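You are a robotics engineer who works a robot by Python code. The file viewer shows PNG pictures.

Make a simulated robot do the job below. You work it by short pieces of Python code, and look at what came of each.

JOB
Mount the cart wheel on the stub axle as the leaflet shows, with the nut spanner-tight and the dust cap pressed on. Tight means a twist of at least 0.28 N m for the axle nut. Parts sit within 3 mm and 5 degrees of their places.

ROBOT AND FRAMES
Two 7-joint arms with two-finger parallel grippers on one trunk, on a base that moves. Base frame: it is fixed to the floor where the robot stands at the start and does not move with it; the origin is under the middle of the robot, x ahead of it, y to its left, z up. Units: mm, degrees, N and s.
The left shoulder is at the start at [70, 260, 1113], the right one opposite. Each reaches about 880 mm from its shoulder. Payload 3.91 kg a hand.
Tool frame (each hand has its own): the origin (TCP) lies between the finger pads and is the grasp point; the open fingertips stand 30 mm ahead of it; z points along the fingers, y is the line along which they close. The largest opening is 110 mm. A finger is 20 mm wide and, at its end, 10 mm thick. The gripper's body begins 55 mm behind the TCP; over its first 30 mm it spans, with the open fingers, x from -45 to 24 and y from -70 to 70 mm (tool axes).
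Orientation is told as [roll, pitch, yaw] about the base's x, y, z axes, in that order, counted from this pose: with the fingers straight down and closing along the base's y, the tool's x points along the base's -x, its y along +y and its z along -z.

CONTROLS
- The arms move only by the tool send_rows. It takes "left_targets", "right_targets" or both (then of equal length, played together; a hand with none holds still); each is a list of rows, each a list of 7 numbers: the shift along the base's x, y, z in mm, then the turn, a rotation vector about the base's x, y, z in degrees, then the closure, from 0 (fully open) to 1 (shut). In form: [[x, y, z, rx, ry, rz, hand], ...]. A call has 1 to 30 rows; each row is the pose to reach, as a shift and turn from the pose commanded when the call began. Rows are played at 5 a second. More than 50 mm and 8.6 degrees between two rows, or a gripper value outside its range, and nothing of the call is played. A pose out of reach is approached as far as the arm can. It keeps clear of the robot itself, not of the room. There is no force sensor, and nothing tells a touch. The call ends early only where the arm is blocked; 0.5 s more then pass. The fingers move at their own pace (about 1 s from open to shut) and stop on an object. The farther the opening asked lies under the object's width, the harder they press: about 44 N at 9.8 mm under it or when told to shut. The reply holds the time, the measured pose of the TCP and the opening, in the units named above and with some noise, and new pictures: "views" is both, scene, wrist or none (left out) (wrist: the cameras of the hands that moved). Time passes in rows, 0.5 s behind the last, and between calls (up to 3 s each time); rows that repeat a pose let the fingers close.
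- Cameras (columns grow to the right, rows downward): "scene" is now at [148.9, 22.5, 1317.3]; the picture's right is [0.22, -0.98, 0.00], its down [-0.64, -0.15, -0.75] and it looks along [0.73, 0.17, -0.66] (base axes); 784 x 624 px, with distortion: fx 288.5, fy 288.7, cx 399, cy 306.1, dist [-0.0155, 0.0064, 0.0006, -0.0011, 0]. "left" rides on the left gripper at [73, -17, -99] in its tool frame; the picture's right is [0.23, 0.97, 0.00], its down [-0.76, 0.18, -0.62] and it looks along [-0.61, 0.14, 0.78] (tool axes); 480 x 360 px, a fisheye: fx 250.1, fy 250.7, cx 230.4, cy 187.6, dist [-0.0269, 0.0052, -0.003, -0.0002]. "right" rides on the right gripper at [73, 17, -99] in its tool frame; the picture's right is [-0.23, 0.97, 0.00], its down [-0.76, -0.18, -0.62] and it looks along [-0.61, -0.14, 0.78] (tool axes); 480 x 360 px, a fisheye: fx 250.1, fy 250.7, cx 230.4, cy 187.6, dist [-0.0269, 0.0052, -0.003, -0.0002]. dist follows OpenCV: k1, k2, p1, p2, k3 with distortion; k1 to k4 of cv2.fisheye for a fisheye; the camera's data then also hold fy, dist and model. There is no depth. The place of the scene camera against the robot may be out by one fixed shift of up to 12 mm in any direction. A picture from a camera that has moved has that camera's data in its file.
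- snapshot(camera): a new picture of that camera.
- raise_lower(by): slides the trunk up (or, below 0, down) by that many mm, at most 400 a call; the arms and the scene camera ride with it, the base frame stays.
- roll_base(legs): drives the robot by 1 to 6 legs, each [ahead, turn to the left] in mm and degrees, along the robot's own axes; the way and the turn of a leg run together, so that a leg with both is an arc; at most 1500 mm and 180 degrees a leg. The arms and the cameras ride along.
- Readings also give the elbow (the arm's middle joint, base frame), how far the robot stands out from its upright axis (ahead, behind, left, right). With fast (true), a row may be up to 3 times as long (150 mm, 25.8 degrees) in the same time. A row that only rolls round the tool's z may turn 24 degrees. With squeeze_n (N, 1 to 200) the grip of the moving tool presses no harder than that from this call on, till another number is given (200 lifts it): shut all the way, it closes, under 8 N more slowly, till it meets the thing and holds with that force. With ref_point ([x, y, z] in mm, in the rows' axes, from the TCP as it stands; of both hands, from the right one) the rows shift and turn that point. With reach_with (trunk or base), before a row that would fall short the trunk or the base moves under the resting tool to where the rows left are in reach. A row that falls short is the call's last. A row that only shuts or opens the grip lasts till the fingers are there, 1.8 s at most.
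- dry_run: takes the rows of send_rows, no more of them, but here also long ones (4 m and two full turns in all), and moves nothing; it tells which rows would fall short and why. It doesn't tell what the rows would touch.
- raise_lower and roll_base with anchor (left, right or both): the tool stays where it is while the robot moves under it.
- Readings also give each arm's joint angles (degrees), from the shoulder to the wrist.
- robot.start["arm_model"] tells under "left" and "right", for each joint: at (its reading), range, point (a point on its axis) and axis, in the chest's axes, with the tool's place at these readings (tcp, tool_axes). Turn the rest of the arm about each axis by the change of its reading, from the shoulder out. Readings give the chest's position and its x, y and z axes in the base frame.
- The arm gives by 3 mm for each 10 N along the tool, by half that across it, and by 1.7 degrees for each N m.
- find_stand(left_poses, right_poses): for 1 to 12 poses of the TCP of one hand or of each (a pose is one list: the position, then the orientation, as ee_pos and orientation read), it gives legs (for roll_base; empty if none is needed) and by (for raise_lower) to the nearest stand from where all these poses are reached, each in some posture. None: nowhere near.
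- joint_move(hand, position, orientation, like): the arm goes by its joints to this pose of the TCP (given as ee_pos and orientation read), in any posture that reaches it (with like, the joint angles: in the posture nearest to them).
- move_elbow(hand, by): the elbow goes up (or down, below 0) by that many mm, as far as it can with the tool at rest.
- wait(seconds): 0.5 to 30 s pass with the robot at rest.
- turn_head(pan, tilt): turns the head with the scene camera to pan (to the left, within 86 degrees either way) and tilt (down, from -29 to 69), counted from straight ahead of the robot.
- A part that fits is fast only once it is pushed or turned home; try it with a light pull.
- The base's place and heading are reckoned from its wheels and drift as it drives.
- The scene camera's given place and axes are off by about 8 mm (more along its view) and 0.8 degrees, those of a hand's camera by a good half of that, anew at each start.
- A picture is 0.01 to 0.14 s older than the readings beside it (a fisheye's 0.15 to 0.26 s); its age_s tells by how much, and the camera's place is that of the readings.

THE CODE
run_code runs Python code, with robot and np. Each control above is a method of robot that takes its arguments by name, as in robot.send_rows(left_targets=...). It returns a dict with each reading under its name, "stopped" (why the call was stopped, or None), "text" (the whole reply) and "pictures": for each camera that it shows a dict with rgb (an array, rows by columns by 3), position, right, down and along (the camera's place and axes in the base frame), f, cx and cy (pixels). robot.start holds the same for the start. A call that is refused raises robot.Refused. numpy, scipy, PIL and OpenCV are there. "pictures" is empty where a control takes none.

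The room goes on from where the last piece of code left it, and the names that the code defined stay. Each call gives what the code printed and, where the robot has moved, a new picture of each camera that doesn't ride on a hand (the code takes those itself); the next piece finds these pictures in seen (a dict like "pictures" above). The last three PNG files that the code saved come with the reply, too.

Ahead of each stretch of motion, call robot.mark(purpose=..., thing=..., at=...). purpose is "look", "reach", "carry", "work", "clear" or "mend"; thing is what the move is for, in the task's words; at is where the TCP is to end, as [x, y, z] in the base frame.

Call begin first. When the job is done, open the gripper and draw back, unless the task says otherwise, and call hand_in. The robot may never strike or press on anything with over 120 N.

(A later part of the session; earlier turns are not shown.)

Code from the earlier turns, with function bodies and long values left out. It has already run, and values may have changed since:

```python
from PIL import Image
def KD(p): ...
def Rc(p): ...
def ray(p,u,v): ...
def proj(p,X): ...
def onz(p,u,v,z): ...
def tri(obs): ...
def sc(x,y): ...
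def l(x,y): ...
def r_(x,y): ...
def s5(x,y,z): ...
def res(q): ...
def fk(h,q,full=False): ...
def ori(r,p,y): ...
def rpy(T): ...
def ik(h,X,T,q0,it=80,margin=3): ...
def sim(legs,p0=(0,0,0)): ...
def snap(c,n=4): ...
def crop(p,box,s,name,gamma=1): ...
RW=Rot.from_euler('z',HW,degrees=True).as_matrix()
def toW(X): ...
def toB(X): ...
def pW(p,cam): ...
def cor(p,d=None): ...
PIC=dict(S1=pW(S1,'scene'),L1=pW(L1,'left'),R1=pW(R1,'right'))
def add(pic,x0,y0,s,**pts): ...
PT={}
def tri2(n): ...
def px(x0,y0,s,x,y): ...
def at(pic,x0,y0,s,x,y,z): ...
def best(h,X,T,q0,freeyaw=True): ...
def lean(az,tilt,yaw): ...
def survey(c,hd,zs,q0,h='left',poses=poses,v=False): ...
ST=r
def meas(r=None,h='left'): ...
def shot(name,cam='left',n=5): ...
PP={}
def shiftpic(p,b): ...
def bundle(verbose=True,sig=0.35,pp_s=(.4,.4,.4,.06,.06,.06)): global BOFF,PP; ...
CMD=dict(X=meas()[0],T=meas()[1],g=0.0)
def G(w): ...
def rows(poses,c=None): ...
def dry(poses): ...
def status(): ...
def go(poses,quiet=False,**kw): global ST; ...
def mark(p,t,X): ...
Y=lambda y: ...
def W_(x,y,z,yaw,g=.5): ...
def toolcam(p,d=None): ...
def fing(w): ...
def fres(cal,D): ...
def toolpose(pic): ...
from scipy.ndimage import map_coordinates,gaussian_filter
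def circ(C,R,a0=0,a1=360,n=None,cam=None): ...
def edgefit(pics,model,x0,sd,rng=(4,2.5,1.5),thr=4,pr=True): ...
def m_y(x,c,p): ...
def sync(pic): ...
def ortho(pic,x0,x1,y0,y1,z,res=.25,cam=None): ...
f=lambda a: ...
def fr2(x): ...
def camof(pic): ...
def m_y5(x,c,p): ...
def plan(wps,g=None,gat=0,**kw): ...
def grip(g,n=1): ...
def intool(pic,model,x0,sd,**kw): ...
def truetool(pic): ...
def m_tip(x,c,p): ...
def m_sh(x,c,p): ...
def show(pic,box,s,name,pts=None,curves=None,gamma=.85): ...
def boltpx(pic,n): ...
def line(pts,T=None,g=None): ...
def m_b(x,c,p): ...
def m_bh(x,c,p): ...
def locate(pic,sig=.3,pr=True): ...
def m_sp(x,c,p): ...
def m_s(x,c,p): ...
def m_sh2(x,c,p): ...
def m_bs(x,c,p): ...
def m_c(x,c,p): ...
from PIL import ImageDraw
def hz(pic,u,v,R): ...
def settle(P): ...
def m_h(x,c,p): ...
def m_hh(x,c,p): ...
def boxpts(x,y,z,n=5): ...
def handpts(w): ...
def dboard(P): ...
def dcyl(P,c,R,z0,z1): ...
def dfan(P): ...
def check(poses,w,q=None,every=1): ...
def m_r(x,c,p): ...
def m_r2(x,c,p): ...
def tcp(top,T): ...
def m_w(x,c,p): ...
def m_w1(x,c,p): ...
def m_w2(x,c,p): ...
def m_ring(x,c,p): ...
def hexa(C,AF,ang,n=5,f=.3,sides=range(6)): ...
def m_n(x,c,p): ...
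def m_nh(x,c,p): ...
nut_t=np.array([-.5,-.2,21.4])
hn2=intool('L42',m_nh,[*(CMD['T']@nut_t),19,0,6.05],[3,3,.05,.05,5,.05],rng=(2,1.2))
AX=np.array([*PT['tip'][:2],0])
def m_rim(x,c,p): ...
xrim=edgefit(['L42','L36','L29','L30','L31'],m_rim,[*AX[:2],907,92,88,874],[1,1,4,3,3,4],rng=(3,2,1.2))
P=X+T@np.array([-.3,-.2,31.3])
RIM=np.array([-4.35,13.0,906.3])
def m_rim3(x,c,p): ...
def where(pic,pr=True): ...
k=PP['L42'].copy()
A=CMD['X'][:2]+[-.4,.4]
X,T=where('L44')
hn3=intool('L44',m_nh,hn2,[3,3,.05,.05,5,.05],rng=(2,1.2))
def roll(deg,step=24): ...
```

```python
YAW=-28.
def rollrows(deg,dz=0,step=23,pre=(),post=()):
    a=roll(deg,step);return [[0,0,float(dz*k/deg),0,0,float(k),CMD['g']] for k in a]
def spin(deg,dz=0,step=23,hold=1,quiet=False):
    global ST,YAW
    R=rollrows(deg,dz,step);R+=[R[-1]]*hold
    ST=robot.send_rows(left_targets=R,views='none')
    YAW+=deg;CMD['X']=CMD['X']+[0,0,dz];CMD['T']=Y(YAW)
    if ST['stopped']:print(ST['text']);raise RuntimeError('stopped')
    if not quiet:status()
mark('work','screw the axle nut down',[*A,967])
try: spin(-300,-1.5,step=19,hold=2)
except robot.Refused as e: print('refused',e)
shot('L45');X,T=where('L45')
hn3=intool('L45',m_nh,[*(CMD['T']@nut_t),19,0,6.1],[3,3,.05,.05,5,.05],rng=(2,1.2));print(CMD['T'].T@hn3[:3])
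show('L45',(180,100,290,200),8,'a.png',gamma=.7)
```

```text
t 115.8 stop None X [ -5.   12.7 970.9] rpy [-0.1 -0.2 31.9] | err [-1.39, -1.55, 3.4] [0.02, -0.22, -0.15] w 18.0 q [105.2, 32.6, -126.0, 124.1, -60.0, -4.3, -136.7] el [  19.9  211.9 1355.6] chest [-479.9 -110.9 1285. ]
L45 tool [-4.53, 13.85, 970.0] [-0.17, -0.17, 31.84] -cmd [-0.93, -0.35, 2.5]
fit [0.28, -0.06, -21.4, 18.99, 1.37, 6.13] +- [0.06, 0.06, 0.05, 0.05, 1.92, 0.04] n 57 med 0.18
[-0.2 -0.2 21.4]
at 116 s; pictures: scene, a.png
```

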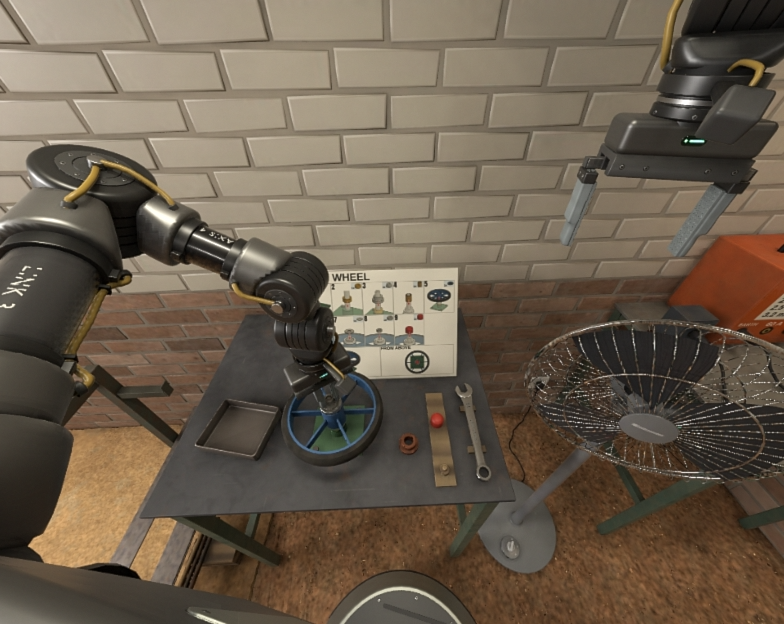

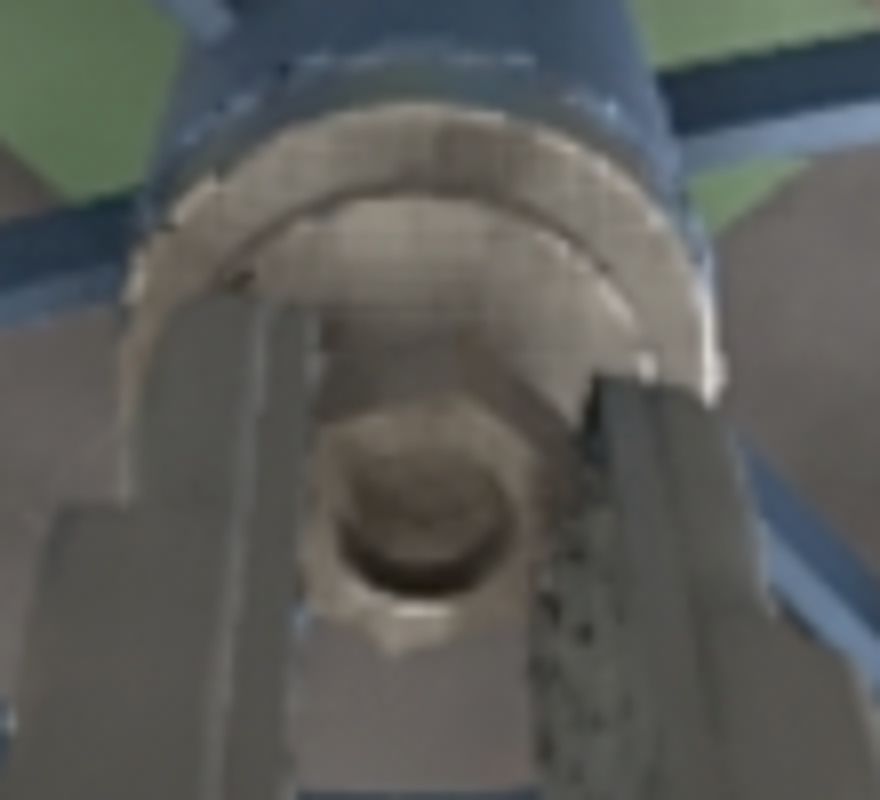

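```python
def regrip(back=300,dz=0,close=1.0,**kw):
    global ST,YAW
    go_=round(G(31),3);a=roll(back,23)
    R=([[0,0,dz,0,0,0,CMD['g']]] if dz else [])+[[0,0,dz,0,0,0,go_]]+[[0,0,dz,0,0,float(k),go_] for k in a];R+=[R[-1],R[-1][:6]+[close]]
    ST=robot.send_rows(left_targets=R,views='none',**kw)
    YAW+=back;CMD['X']=CMD['X']+[0,0,dz];CMD['T']=Y(YAW);CMD['g']=close
    if ST['stopped']:print(ST['text']);raise RuntimeError('stopped')
    status()
def nutlook(pic,s=8,name='a.png'):
    shot(pic);X,T=where(pic)
    h=intool(pic,m_nh,[*(CMD['T']@nut_t),19,0,6.1],[3,3,.05,.05,5,.05],rng=(2,1.2),pr=False);print('nut in tool',np.round(CMD['T'].T@h[:3],2).tolist(),'turn',round(h[4],1),'bottom',round(X[2]-31.3,2))
    show(pic,(180,100,290,200),s,name,gamma=.7);return X
regrip(300,dz=1.8)
X=nutlook('L46')
```

```text
t 120.7 stop None X [ -5.4  12.1 970.1] rpy [  0.1   0.  -27.9] | err [-1.79, -2.14, 0.8] [0.09, -0.05, 0.05] w 18.0 q [98.8, 35.7, -115.5, 123.5, -69.1, -5.1, 162.5] el [  16.   228.3 1319.4] chest [-480.  -109.6 1285.8]
L46 tool [-3.22, 13.47, 969.49] [0.11, -0.08, -27.9] -cmd [0.38, -0.73, 0.19]
nut in tool [0.75, -0.18, 21.39] turn 0.8 bottom 938.19
at 121 s; pictures: scene, a.png
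```

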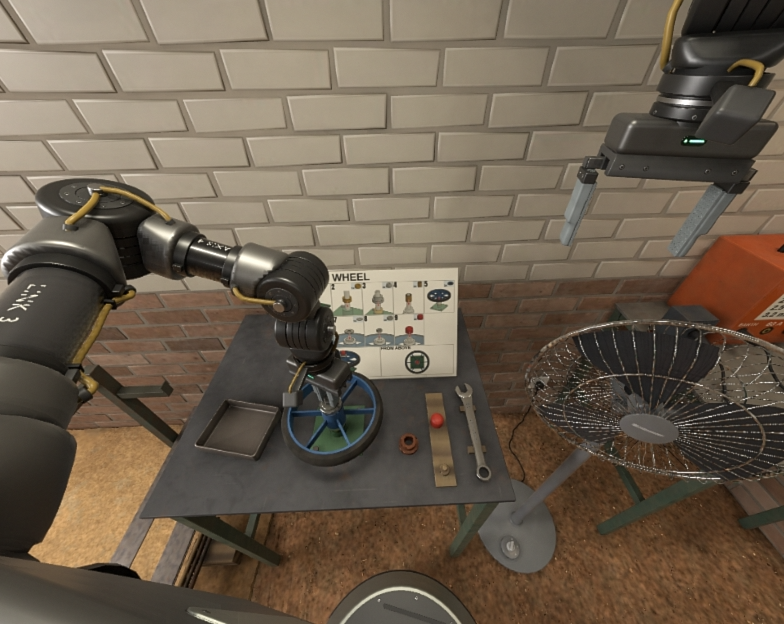

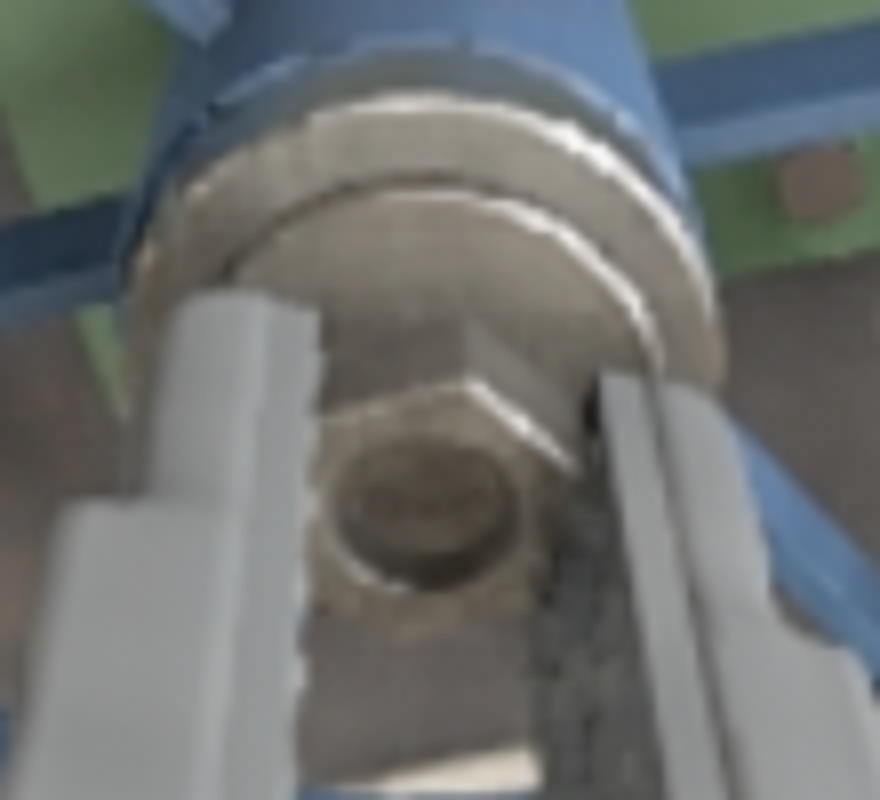

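```python
def spin(deg,dz=0,step=23,hold=0,dxy=(0,0),quiet=False):
    global ST,YAW
    b=RW@np.array([*dxy,dz]);R=[[*map(float,b*k/deg),0,0,float(k),CMD['g']] for k in roll(deg,step)];R+=[R[-1]]*hold
    ST=robot.send_rows(left_targets=R,views='none')
    YAW+=deg;CMD['X']=CMD['X']+[*dxy,dz];CMD['T']=Y(YAW)
    if ST['stopped']:print(ST['text']);raise RuntimeError('stopped')
    if not quiet:status()
spin(-300,-1.46,dxy=(-.4,0),hold=1);X1=nutlook('L47',6,'a.png')
assert 967<X1[2]<969.2
regrip(300);spin(-300,-1.46,hold=1);X2=nutlook('L48',6,'b.png')
assert .6<X1[2]-X2[2]<2.3
regrip(300);spin(-300,-1.46,hold=2);X3=nutlook('L49',8,'c.png')
```

```text
t 124.1 stop None X [ -3.9  14.1 969.4] rpy [ 0.  -0.3 31.5] | err [0.06, -0.14, 1.56] [0.16, -0.26, -0.55] w 18.0 q [105.2, 32.7, -125.8, 124.1, -60.4, -4.2, -137.0] el [  15.9  211.7 1350.7] chest [-478.9 -110.5 1283.1]
L47 tool [-3.52, 14.19, 968.05] [-0.01, -0.35, 31.47] -cmd [0.48, -0.01, 0.21]
nut in tool [0.66, -0.11, 21.4] turn 0.9 bottom 936.75
t 128.8 stop None X [ -4.8  13.9 967.4] rpy [  0.2  -0.2 -27.9] | err [-0.85, -0.3, -0.44] [0.08, -0.27, 0.05] w 18.0 q [99.3, 35.7, -116.0, 123.9, -68.8, -5.1, 162.8] el [  17.1  228.5 1325.4] chest [-479.3 -110.8 1283.2]
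t 132.2 stop None X [ -4.   13.2 967.5] rpy [ 0.   0.  31.6] | err [-0.01, -1.03, 1.12] [0.0, 0.0, -0.45] w 18.0 q [105.0, 32.6, -126.0, 124.0, -60.1, -4.3, -137.1] el [  17.6  211.8 1353.2] chest [-479.6 -110.9 1284.8]
L48 tool [-4.17, 13.95, 966.95] [-0.04, -0.17, 31.43] -cmd [-0.17, -0.25, 0.57]
nut in tool [0.01, -0.13, 21.4] turn 0.5 bottom 935.65
t 136.6 stop None X [ -4.3  13.8 966.8] rpy [  0.1  -0.3 -28.1] | err [-0.27, -0.39, 0.42] [-0.05, -0.31, -0.15] w 18.1 q [98.2, 35.8, -115.2, 123.6, -69.4, -5.8, 162.5] el [  17.3  228.5 1318.2] chest [-481.  -110.5 1285.6]
t 140.1 stop None X [ -4.8  12.5 963.6] rpy [ 0.1 -0.2 31.9] | err [-0.82, -1.69, -1.32] [0.19, -0.12, -0.15] w 18.1 q [105.2, 32.4, -126.3, 124.0, -59.9, -4.4, -136.6] el [  16.7  210.2 1351.8] chest [-480.4 -110.2 1283.3]
L49 tool [-4.02, 13.83, 964.81] [0.14, -0.27, 31.95] -cmd [-0.02, -0.37, -0.11]
nut in tool [-0.33, -0.22, 21.4] turn 0.4 bottom 933.51
at 140 s; pictures: scene, a.png, b.png, c.png
```

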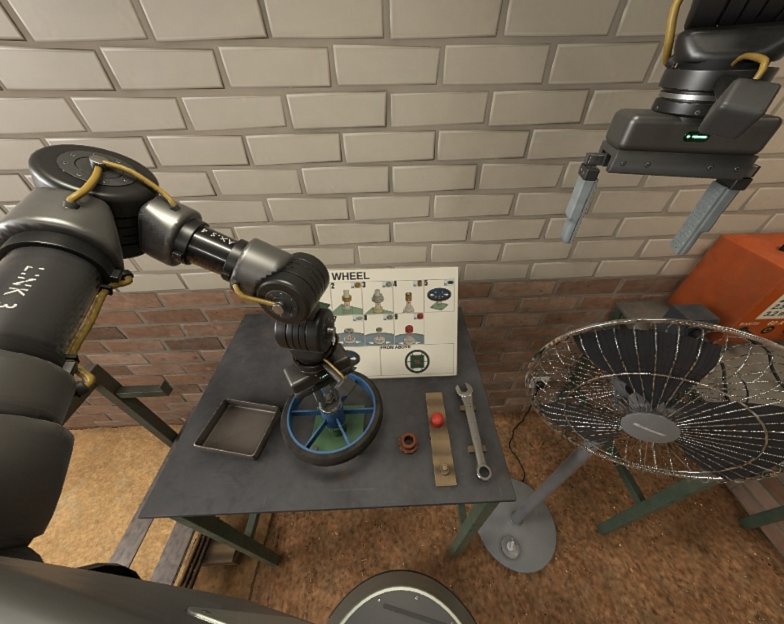

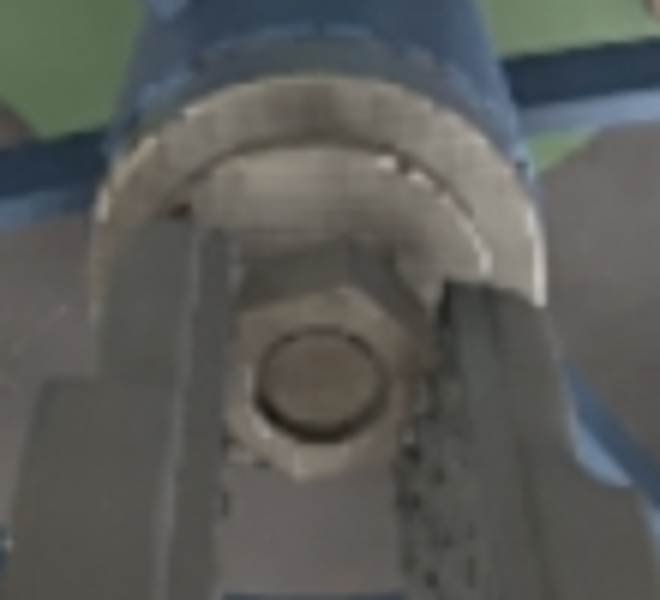

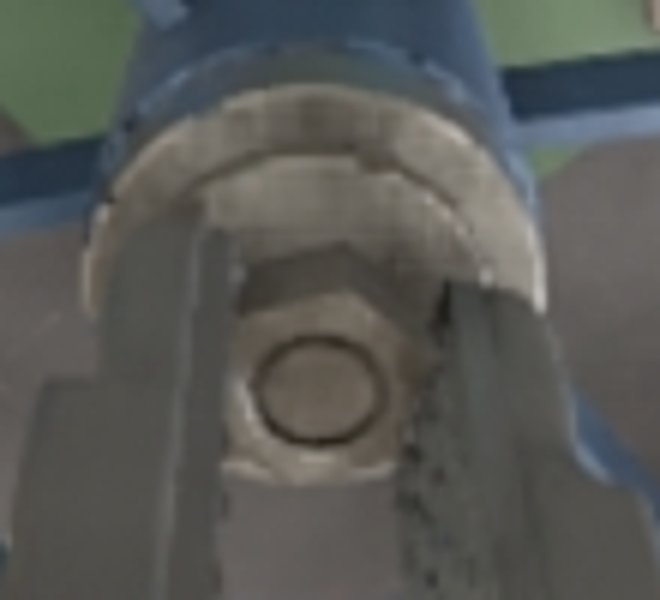

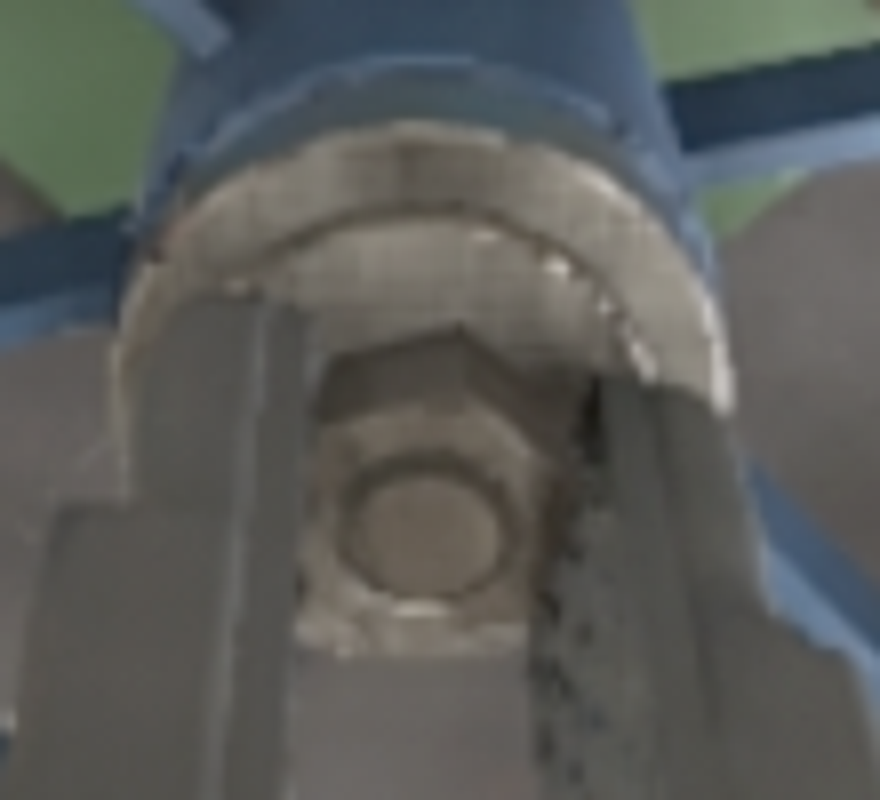

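```python
def height_along(pic,top_uv,ztop,bot_uv):
    c=camof(pic);P=onz(c,*top_uv,ztop);o,d=ray(c,*bot_uv);t=((P[:2]-o[:2])@d[:2])/(d[:2]@d[:2]);return P[2]-(o[2]+t*d[2])
print('nut h',height_along('L49',px(180,100,8,466,396),944.3,px(180,100,8,460,326)),height_along('L40',px(180,110,10,556,372),816,px(180,110,10,556,296)),height_along('L43',px(180,100,10,578,488),952,px(180,100,10,580,398)))
ims=[]
for pic in ['L42','L43','L46','L45','L48','L49']:
    c=camof(pic);out=[]
    R=np.arange(14,26,.1);prof=[]
    im=c['rgb'].astype(float).mean(2)
    for r in R:
        u=proj(c,circ([*RIM[:2],929],r,-18,18,n=15,cam=c));prof.append(map_coordinates(im,[u[:,1],u[:,0]],order=3).mean())
    ims.append(prof)
import matplotlib;matplotlib.use('Agg');import matplotlib.pyplot as plt
plt.figure(figsize=(12,7))
for p_,n in zip(ims,['L42','L43','L46','L45','L48','L49']):plt.plot(R,p_,label=n)
plt.legend();plt.grid();plt.xticks(np.arange(14,26.1,1));plt.savefig('a.png')
for pic in ['L42','L43','L46','L45','L48','L49']:
    c=camof(pic)['position'];print(pic,(np.hypot(*(c[:2]-RIM[:2]))-17.5)/(c[2]-931))
```

```text
nut h 9.698461151431275 8.482429958133707 10.021779606922564
Traceback (most recent call last):
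  File "code86", line 13, in <module>
    import matplotlib;matplotlib.use('Agg');import matplotlib.pyplot as plt
    ^^^^^^^^^^^^^^^^^
ModuleNotFoundError: No module named 'matplotlib'
at 140 s; pictures: none, as the robot has not moved
```

```python
im=Image.new('RGB',(1300,800),'white');d=ImageDraw.Draw(im)
cols=['red','orange','magenta','blue','green','black']
for r in range(14,27):d.line([(r-14)*100+50,0,(r-14)*100+50,800],fill=(220,220,220));d.text(((r-14)*100+52,780),str(r),fill='black')
for p_,c_ in zip(ims,cols):d.line([((r-14)*100+50,800-v*3.1) for r,v in zip(R,p_)],fill=c_,width=2)
im.save('a.png')
for pic in ['L42','L43','L46','L45','L48','L49']:
    c=camof(pic)['position'];print(pic,round((np.hypot(*(c[:2]-RIM[:2]))-17.5)/(c[2]-931),3))
```

```text
L42 0.404
L43 0.43
L46 0.43
L45 0.432
L48 0.441
L49 0.45
at 140 s; pictures: a.png
```

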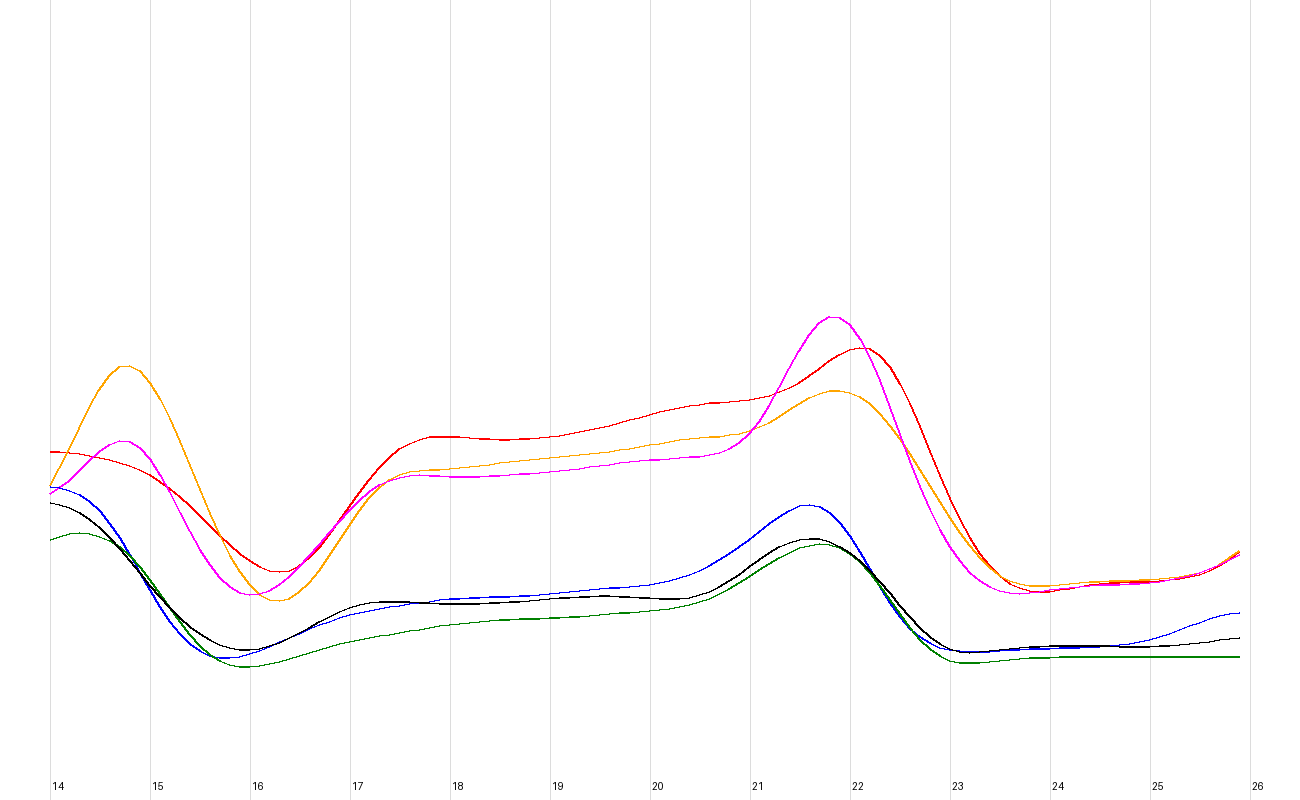

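```python
regrip(300,dz=1.7,squeeze_n=9)
nut_t=np.array([-.2,-.2,22.6])
def nutang(pic):
    shot(pic);X,T=where(pic);best=None
    for a0 in (0,15,30,-15):
        def m(x,c,p): return hexa(x[:3],19,np.degrees(np.arctan2(CMD['T'][1,1],CMD['T'][0,1]))+x[3],f=.38,n=6)
        h=intool(pic,m,[*(CMD['T']@nut_t),a0],[1,1,.05,10],rng=(2,1.2),pr=False);print(round(h[3],1),end=' ')
    print('w',ST['left_width']);return X
spin(-100,-.49,step=20,hold=1);nutang('L50');show('L50',(180,100,290,200),8,'a.png',gamma=.7)
```

```text
t 145.5 stop None X [ -4.9  13.5 967.9] rpy [  0.2  -0.3 -28.1] | err [-0.88, -0.75, 1.28] [0.04, -0.36, -0.15] w 18.8 q [99.2, 35.7, -115.4, 124.3, -69.4, -5.3, 163.1] el [  17.5  229.  1318.4] chest [-481.1 -109.9 1279.8]
t 147.4 stop None X [ -3.8  14.8 964.6] rpy [   0.1    0.  -128.2] | err [0.2, 0.56, -1.53] [-0.06, -0.08, -0.15] w 18.8 q [100.1, 35.0, -118.6, 123.5, -66.4, -5.5, 62.3] el [  17.7  227.4 1329.2] chest [-479.2 -110.  1287. ]
L50 tool [-3.93, 13.92, 965.95] [0.11, 0.09, -128.18] -cmd [0.07, -0.28, -0.18]
0.4 11.6 30.7 -8.8 w 18.8
at 147 s; pictures: scene, a.png
```

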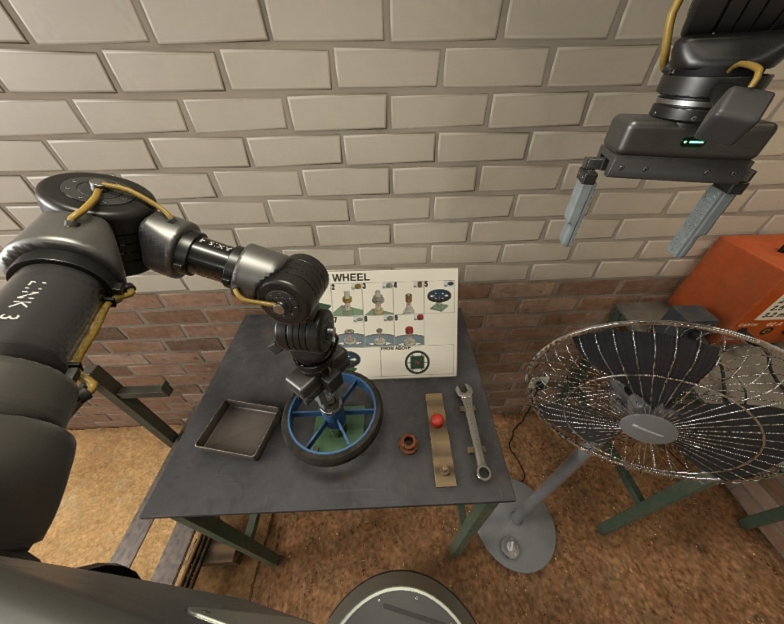

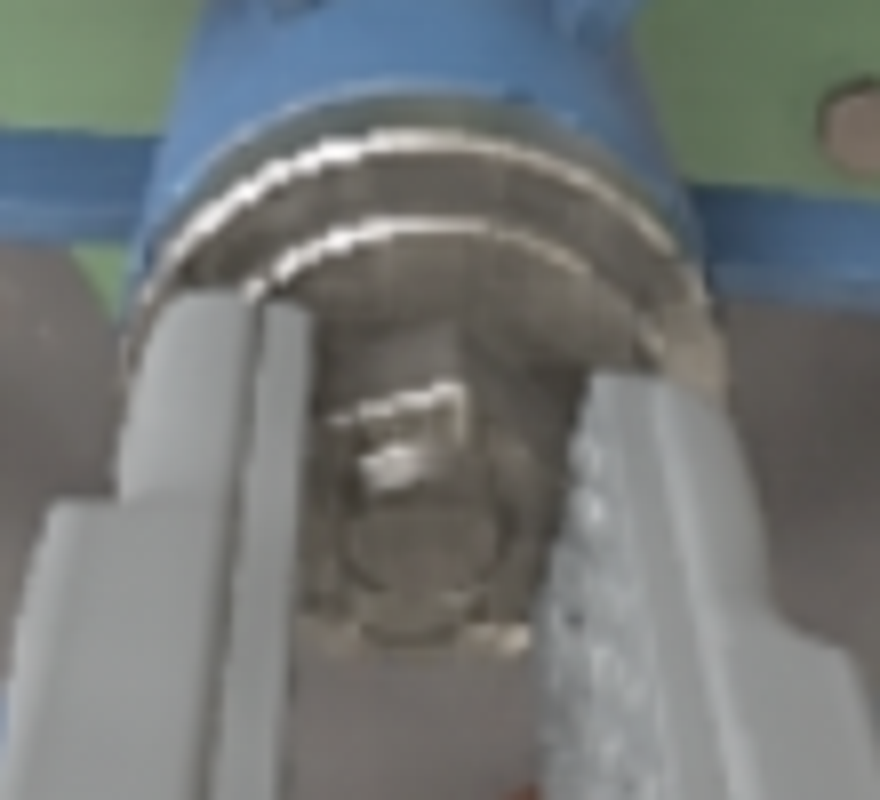

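```python
for k in range(4):
    spin(-55,-.27,step=22)
    if ST['left_width']>19.25:break
print(YAW);nutang('L51');show('L51',(180,100,290,200),8,'a.png',gamma=.7)
```

```text
t 148.5 stop None X [ -3.1  14.2 965.3] rpy [ -0.2  -0.1 176.8] | err [0.87, -0.02, -0.56] [0.21, 0.09, -0.15] w 18.8 q [102.0, 34.2, -120.9, 123.6, -64.6, -4.5, 7.7] el [  19.2  222.9 1337.2] chest [-478.9 -110.8 1283.1]
t 149.7 stop None X [ -5.2  11.7 965.7] rpy [ -0.3  -0.1 122. ] | err [-1.24, -2.51, 0.11] [0.24, -0.2, -0.05] w 18.8 q [103.1, 33.4, -123.1, 123.8, -62.7, -4.8, -46.8] el [  16.   217.3 1345.2] chest [-479.  -110.2 1284.6]
t 151.0 stop None X [ -5.6  11.6 965.5] rpy [ 0.1 -0.4 66.7] | err [-1.65, -2.57, 0.18] [0.41, -0.07, -0.35] w 20.8 q [104.1, 32.8, -124.8, 123.8, -61.2, -4.4, -101.9] el [  18.6  216.  1351.8] chest [-479.2 -109.9 1284.6]
-293.0
L51 tool [-4.52, 13.61, 965.18] [0.05, -0.29, 66.58] -cmd [-0.52, -0.59, -0.14]
-11.3 7.3 26.8 -13.0 w 20.8
at 151 s; pictures: scene, a.png
```

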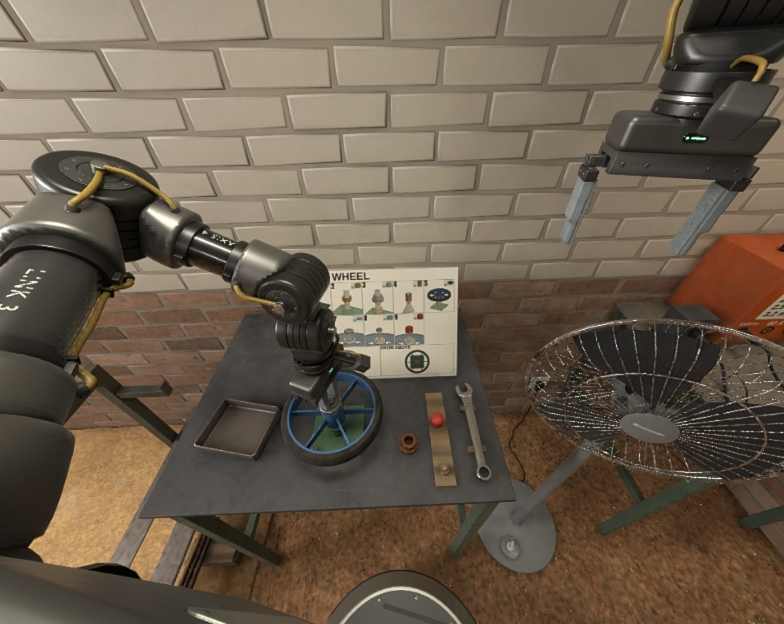

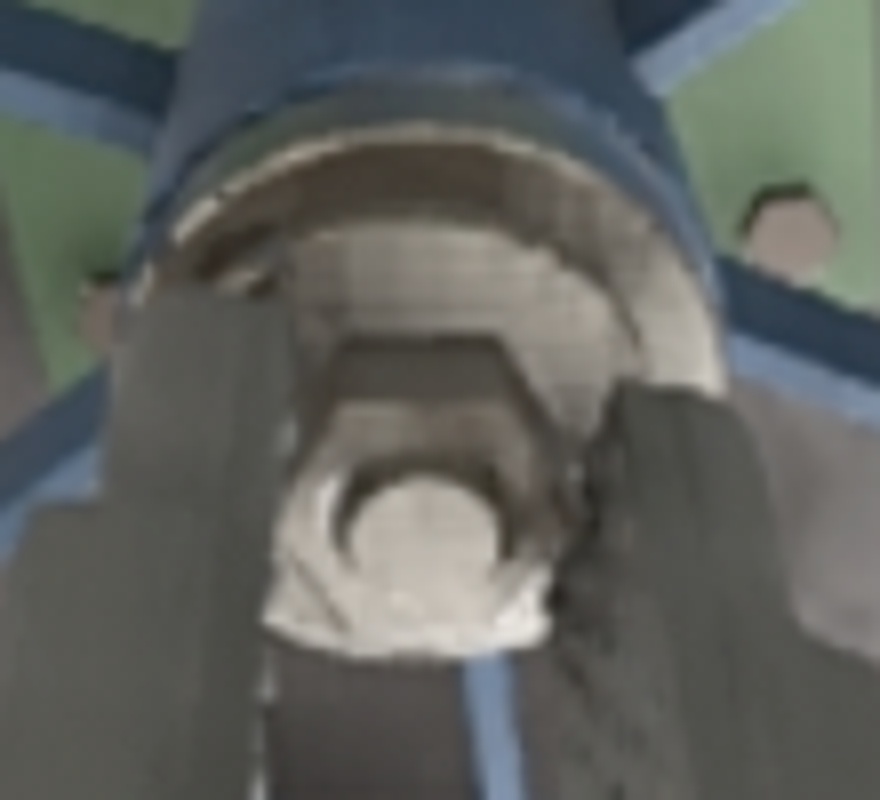

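```python
mark('clear','axle nut',[-4,13,995])
go(grip(G(40),2),squeeze_n=200)
shot('L52');X,T=where('L52')
NUT=np.array([*PT['tip'][:2],943.1])
def m_n2(x,c,p): return hexa(x[:3],19,x[3],f=.38,n=6)
xn=edgefit(['L52'],m_n2,[*NUT,22],[.5,.5,.7,10],rng=(2,1.2))
show('L52',(195,125,275,195),14,'a.png',curves=m_n2(xn,camof('L52'),0)+[circ(PT['tip'],5.1)],gamma=.7)
a=ortho('L39',-150,120,-345,-265,818,.2);b=ortho('L33',-150,120,-345,-265,818,.2);c=ortho('R1',-150,120,-345,-265,818,.2)
Image.fromarray((255*(np.hstack([a,b,c])/255.)**.75).astype(np.uint8)).save('b.png')
```

```text
t 152.3 stop None X [ -3.7  13.5 965.9] rpy [-0.  -0.4 66.7] | err [0.29, -0.7, 0.58] [0.37, -0.16, -0.35] w 39.6 q [104.2, 32.8, -124.8, 123.9, -61.3, -4.4, -101.9] el [  18.6  216.  1351.8] chest [-480.6 -110.7 1284.2]
L52 tool [-5.01, 13.63, 965.93] [0.09, -0.31, 66.67] -cmd [-1.01, -0.57, 0.61]
fit [-3.78, 15.71, 939.55, 22.51] +- [0.13, 0.47, 0.8, 1.06] n 35 med 0.13
at 152 s; pictures: scene, a.png, b.png
```

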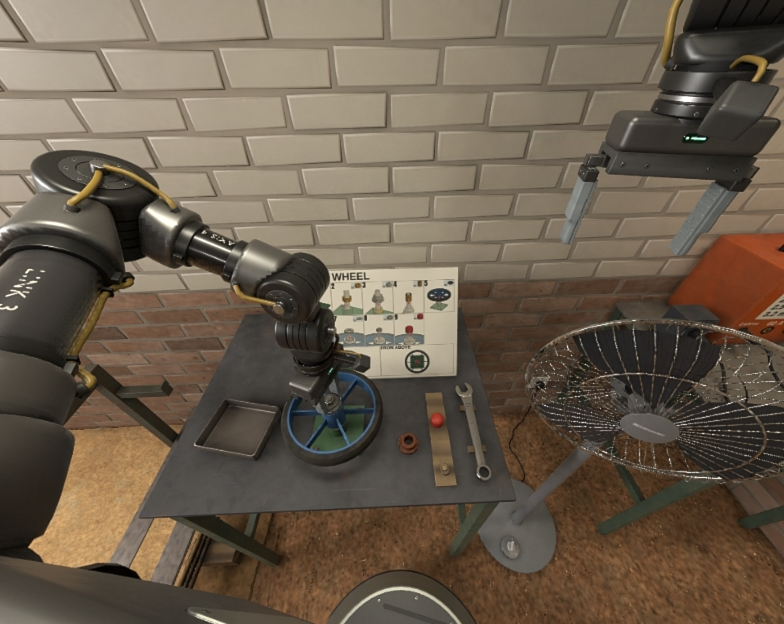

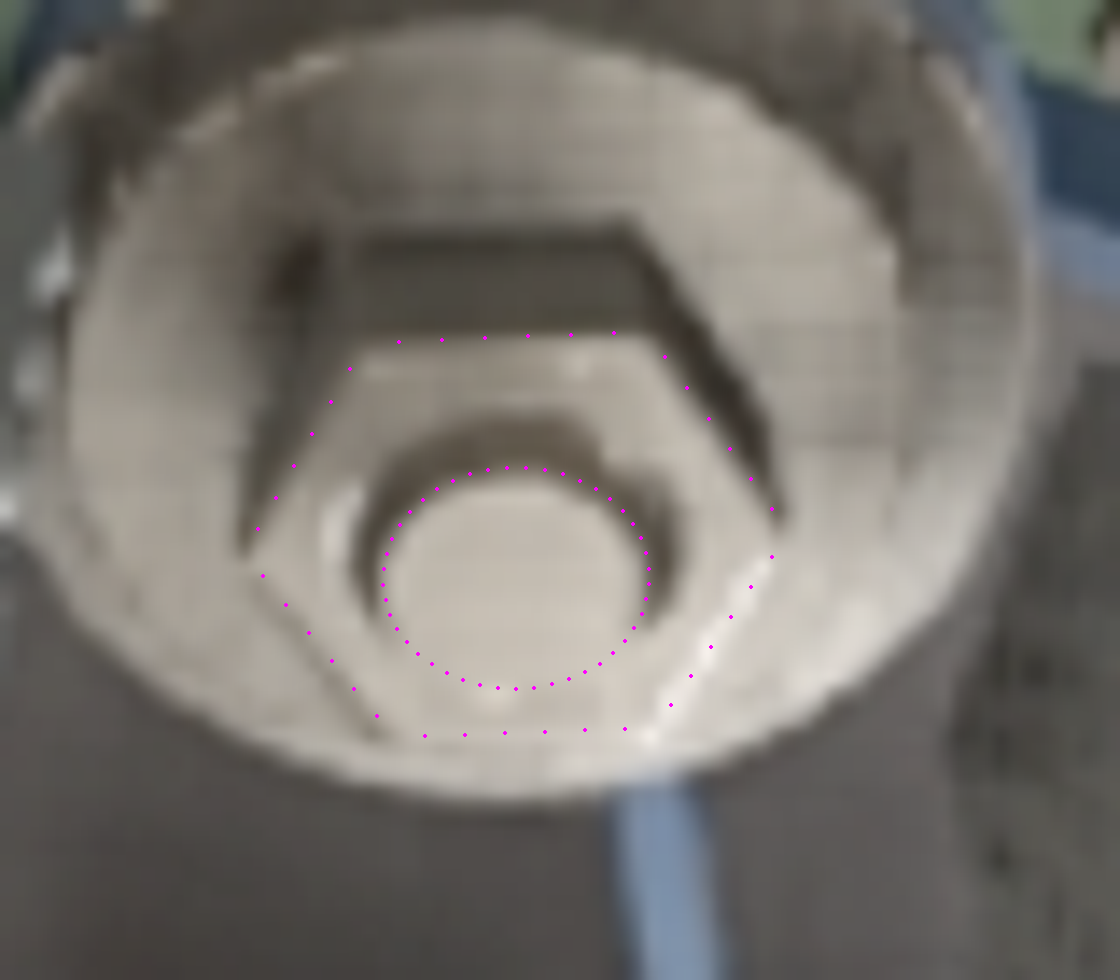

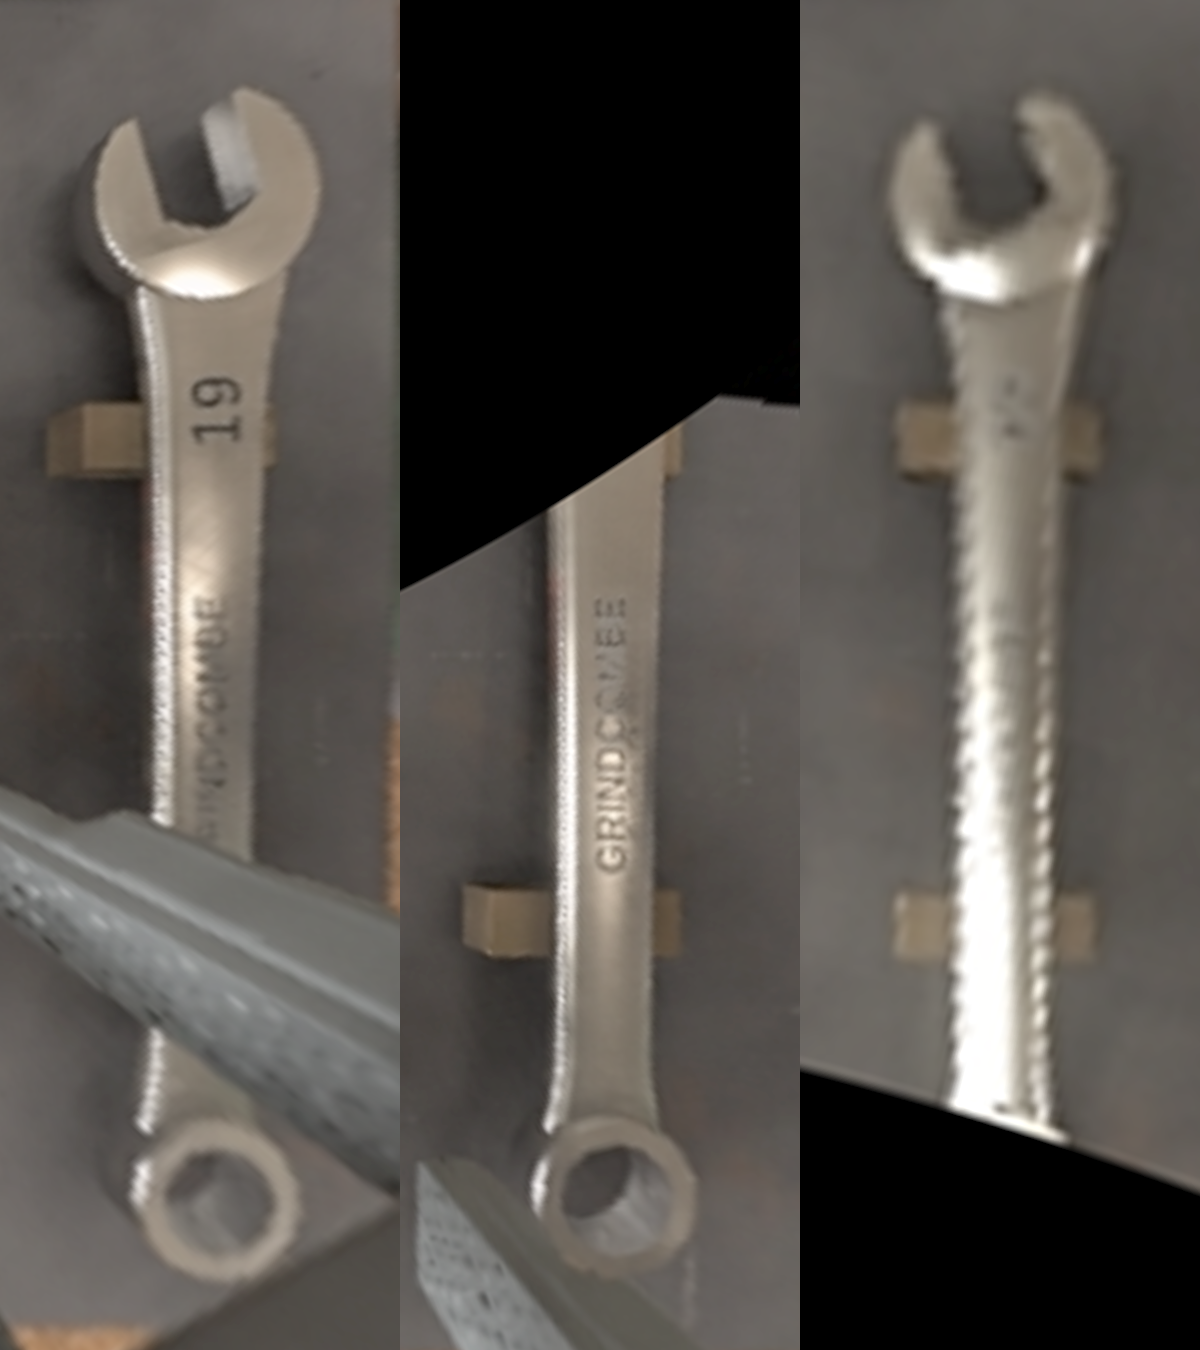

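```python
import inspect
for k,p in PIC.items():
    if k.startswith('_'): continue
    c=camof(k); u=proj(c,np.array([[84,-305,817],[-118,-306,819],[0,-218,820.]]))
    print(k,p['cam'],np.round(c['position']).tolist(),np.round(u).astype(int).tolist(), k in PP)
print(PT)
```

```text
S1 scene [-333.0, -86.0, 1313.0] [[548, 369], [570, 473], [508, 396]] True
L1 left [-8.0, 192.0, 1281.0] [[13, 57], [19, -22], [38, 19]] True
R1 right [-55.0, -259.0, 1274.0] [[224, 94], [195, -7], [261, 43]] True
S2 scene [-331.0, -126.0, 1483.0] [[463, 388], [483, 472], [434, 420]] True
L2 left [-7.0, 192.0, 1280.0] [[14, 56], [19, -23], [38, 19]] True
R2 right [-107.0, -364.0, 1444.0] [[287, 75], [251, 5], [305, 34]] True
L3 left [-131.0, 239.0, 983.0] [[266, 341], [177, 335], [241, 329]] True
S3 scene [-331.0, -125.0, 1485.0] [[463, 389], [484, 473], [435, 421]] False
L4 left [-133.0, 242.0, 924.0] [[270, 362], [177, 359], [244, 356]] False
L5 left [-24.0, 139.0, 1077.0] [[232, 283], [135, 268], [197, 255]] True
L5b left [-23.0, 138.0, 1078.0] [[232, 282], [134, 267], [196, 254]] False
S5 scene [-331.0, -126.0, 1486.0] [[463, 390], [483, 473], [435, 421]] False
L6 left [-104.0, 215.0, 929.0] [[261, 359], [163, 353], [232, 351]] False
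L7 left [-102.0, 215.0, 927.0] [[261, 360], [163, 354], [231, 352]] False
L8 left [-101.0, 216.0, 941.0] [[260, 355], [163, 348], [230, 345]] False
L9 left [-24.0, 141.0, 1078.0] [[233, 283], [135, 269], [197, 255]] True
L10 left [-21.0, 84.0, 1058.0] [[237, 277], [128, 261], [198, 244]] True
L11 left [-23.0, 85.0, 990.0] [[239, 311], [120, 294], [195, 283]] True
L12 left [22.0, -79.0, 975.0] [[237, 265], [66, 234], [165, 195]] True
S12 scene [-331.0, -127.0, 1483.0] [[463, 389], [483, 472], [435, 420]] False
L13 left [24.0, -75.0, 935.0] [[236, 297], [53, 262], [153, 234]] False
L14 left [-24.0, 86.0, 1065.0] [[238, 274], [130, 258], [200, 241]] True
L15 left [-21.0, 86.0, 988.0] [[237, 312], [119, 295], [194, 285]] False
L16 left [-135.0, 345.0, 973.0] [[255, 354], [178, 349], [232, 346]] False
S16 scene [-331.0, -126.0, 1485.0] [[463, 389], [484, 473], [435, 421]] False
L17 left [-136.0, 348.0, 935.0] [[256, 367], [177, 363], [232, 361]] False
L18 left [-23.0, 86.0, 1066.0] [[238, 274], [130, 258], [199, 241]] True
L19 left [-23.0, 86.0, 1009.0] [[238, 302], [122, 285], [196, 273]] True
L20 left [-24.0, 176.0, 1018.0] [[227, 314], [129, 300], [191, 293]] False
L21 left [163.0, 311.0, 997.0] [[19, 274], [-41, 227], [-11, 240]] True
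L22 left [166.0, 312.0, 964.0] [[13, 286], [-48, 237], [-19, 252]] False
L23 left [-21.0, 84.0, 1077.0] [[236, 268], [130, 251], [198, 233]] True
L24 left [-25.0, 83.0, 1042.0] [[239, 285], [127, 269], [199, 253]] True
L25 left [-24.0, 83.0, 1024.0] [[238, 293], [124, 276], [197, 262]] True
L26 left [337.0, 214.0, 997.0] [[498, 217], [499, 294], [489, 276]] False
S26 scene [-331.0, -126.0, 1485.0] [[463, 389], [483, 473], [435, 421]] False
L27 left [360.0, 202.0, 954.0] [[513, 229], [508, 306], [502, 291]] False
L28 left [362.0, 203.0, 955.0] [[513, 231], [508, 308], [502, 292]] False
L29 left [11.0, 43.0, 1106.0] [[210, -7], [322, 30], [247, 38]] True
L30 left [13.0, 44.0, 1081.0] [[213, -18], [330, 22], [253, 27]] True
L31 left [13.0, 43.0, 1066.0] [[214, -24], [334, 17], [256, 21]] True
L32 left [13.0, 42.0, 1068.0] [[215, -22], [334, 18], [256, 22]] False
L33 left [-34.0, -205.0, 969.0] [[411, -60], [330, 172], [265, -26]] True
L34 left [-30.0, -208.0, 935.0] [[439, -63], [340, 204], [269, -34]] False
L35 left [-33.0, -207.0, 935.0] [[440, -65], [344, 201], [272, -39]] False
L36 left [67.0, 31.0, 1068.0] [[456, 111], [396, 213], [400, 142]] True
L37 left [69.0, 32.0, 1062.0] [[459, 114], [398, 217], [403, 146]] False
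L38 left [69.0, 33.0, 1052.0] [[463, 118], [401, 221], [407, 150]] False
L39 left [2.0, -175.0, 959.0] [[432, 97], [244, 244], [282, 75]] True
S39 scene [-331.0, -126.0, 1484.0] [[463, 389], [483, 472], [435, 421]] False
L40 left [3.0, -176.0, 929.0] [[456, 113], [244, 271], [291, 89]] False
L41 left [3.0, -176.0, 928.0] [[457, 115], [244, 273], [293, 91]] False
L42 left [-77.0, 30.0, 1073.0] [[62, 205], [-1, 104], [67, 151]] True
L43 left [-77.0, 31.0, 1065.0] [[60, 208], [-4, 107], [64, 154]] True
L44 left [-77.0, 31.0, 1063.0] [[59, 210], [-6, 108], [63, 155]] True
L45 left [-56.0, -40.0, 1062.0] [[0, 8], [97, -124], [68, -28]] True
L46 left [-76.0, 30.0, 1061.0] [[57, 209], [-7, 106], [62, 155]] True
L47 left [-55.0, -40.0, 1060.0] [[-2, 9], [94, -125], [66, -28]] True
L48 left [-56.0, -40.0, 1059.0] [[-2, 10], [93, -124], [65, -27]] True
L49 left [-55.0, -41.0, 1057.0] [[-4, 8], [95, -126], [64, -29]] True
L50 left [25.0, 82.0, 1058.0] [[352, 248], [247, 281], [297, 237]] True
L51 left [-15.0, -60.0, 1057.0] [[95, -122], [286, -157], [182, -109]] True
L52 left [-16.0, -60.0, 1058.0] [[95, -122], [286, -157], [182, -109]] True
{'bFL': array([ 42. ,  59.1, 813.9]), 'bFR': array([ 41.4, -33. , 813.8]), 'bNL': array([-49.8,  59.5, 814. ]), 'bNR': array([-50.4, -32.4, 813.9]), 'brown': array([ -44.4, -151.3,  823.5]), 'cFL': array([425.2, 388. , 801.2]), 'fromab': array([ 157.4, -188.2,  845.5]), 'hub': array([216.3, 259.6, 859.3]), 'lfBL': array([138.2, 122. , 804.9]), 'lfBR': array([ 134.1, -296.9,  806.5]), 'lfTL': array([ 272.9,  116.3, 1072.4]), 'nut': array([ -49.9, -228.1,  815.4]), 'pFL': array([ 55.7,  73.5, 809.7]), 'pFR': array([ 54.5, -46.6, 809.8]), 'pNL': array([-63.5,  73.4, 809.7]), 'pNR': array([-63.9, -46. , 809.8]), 'sFL': array([  83.8, -204.1,  805.1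]), 'sFR': array([  83.7, -248. ,  806.8]), 'sh': array([ -4. ,  13.5, 927.4]), 'silver': array([  42.2, -149.1,  824.4]), 'tip': array([ -4.1,  13.3, 945.9]), 'brass': array([-122.6,  263.4,  845. ]), 'ring': array([-117.6, -305.9,  819.6]), 'washer': array([-105.3, -225.2,  819.9]), 'yellow': array([-115.1,  168.6,  814.6]), 'prop': array([329.6, 120.2, 804.4]), 'rear': array([374. , 170.9, 821.4]), 'sNL': array([-135.2, -203.1,  806.1]), 'sNR': array([-135.3, -247.1,  806.3])}
at 152 s; pictures: none, as the robot has not moved
```

```python
show('L39',(180,30,480,300),3.5,'a.png')
show('L12',(30,150,300,310),4,'b.png')
show('L31',(180,0,380,80),5,'c.png')
```

```text
at 152 s; pictures: a.png, b.png, c.png
```

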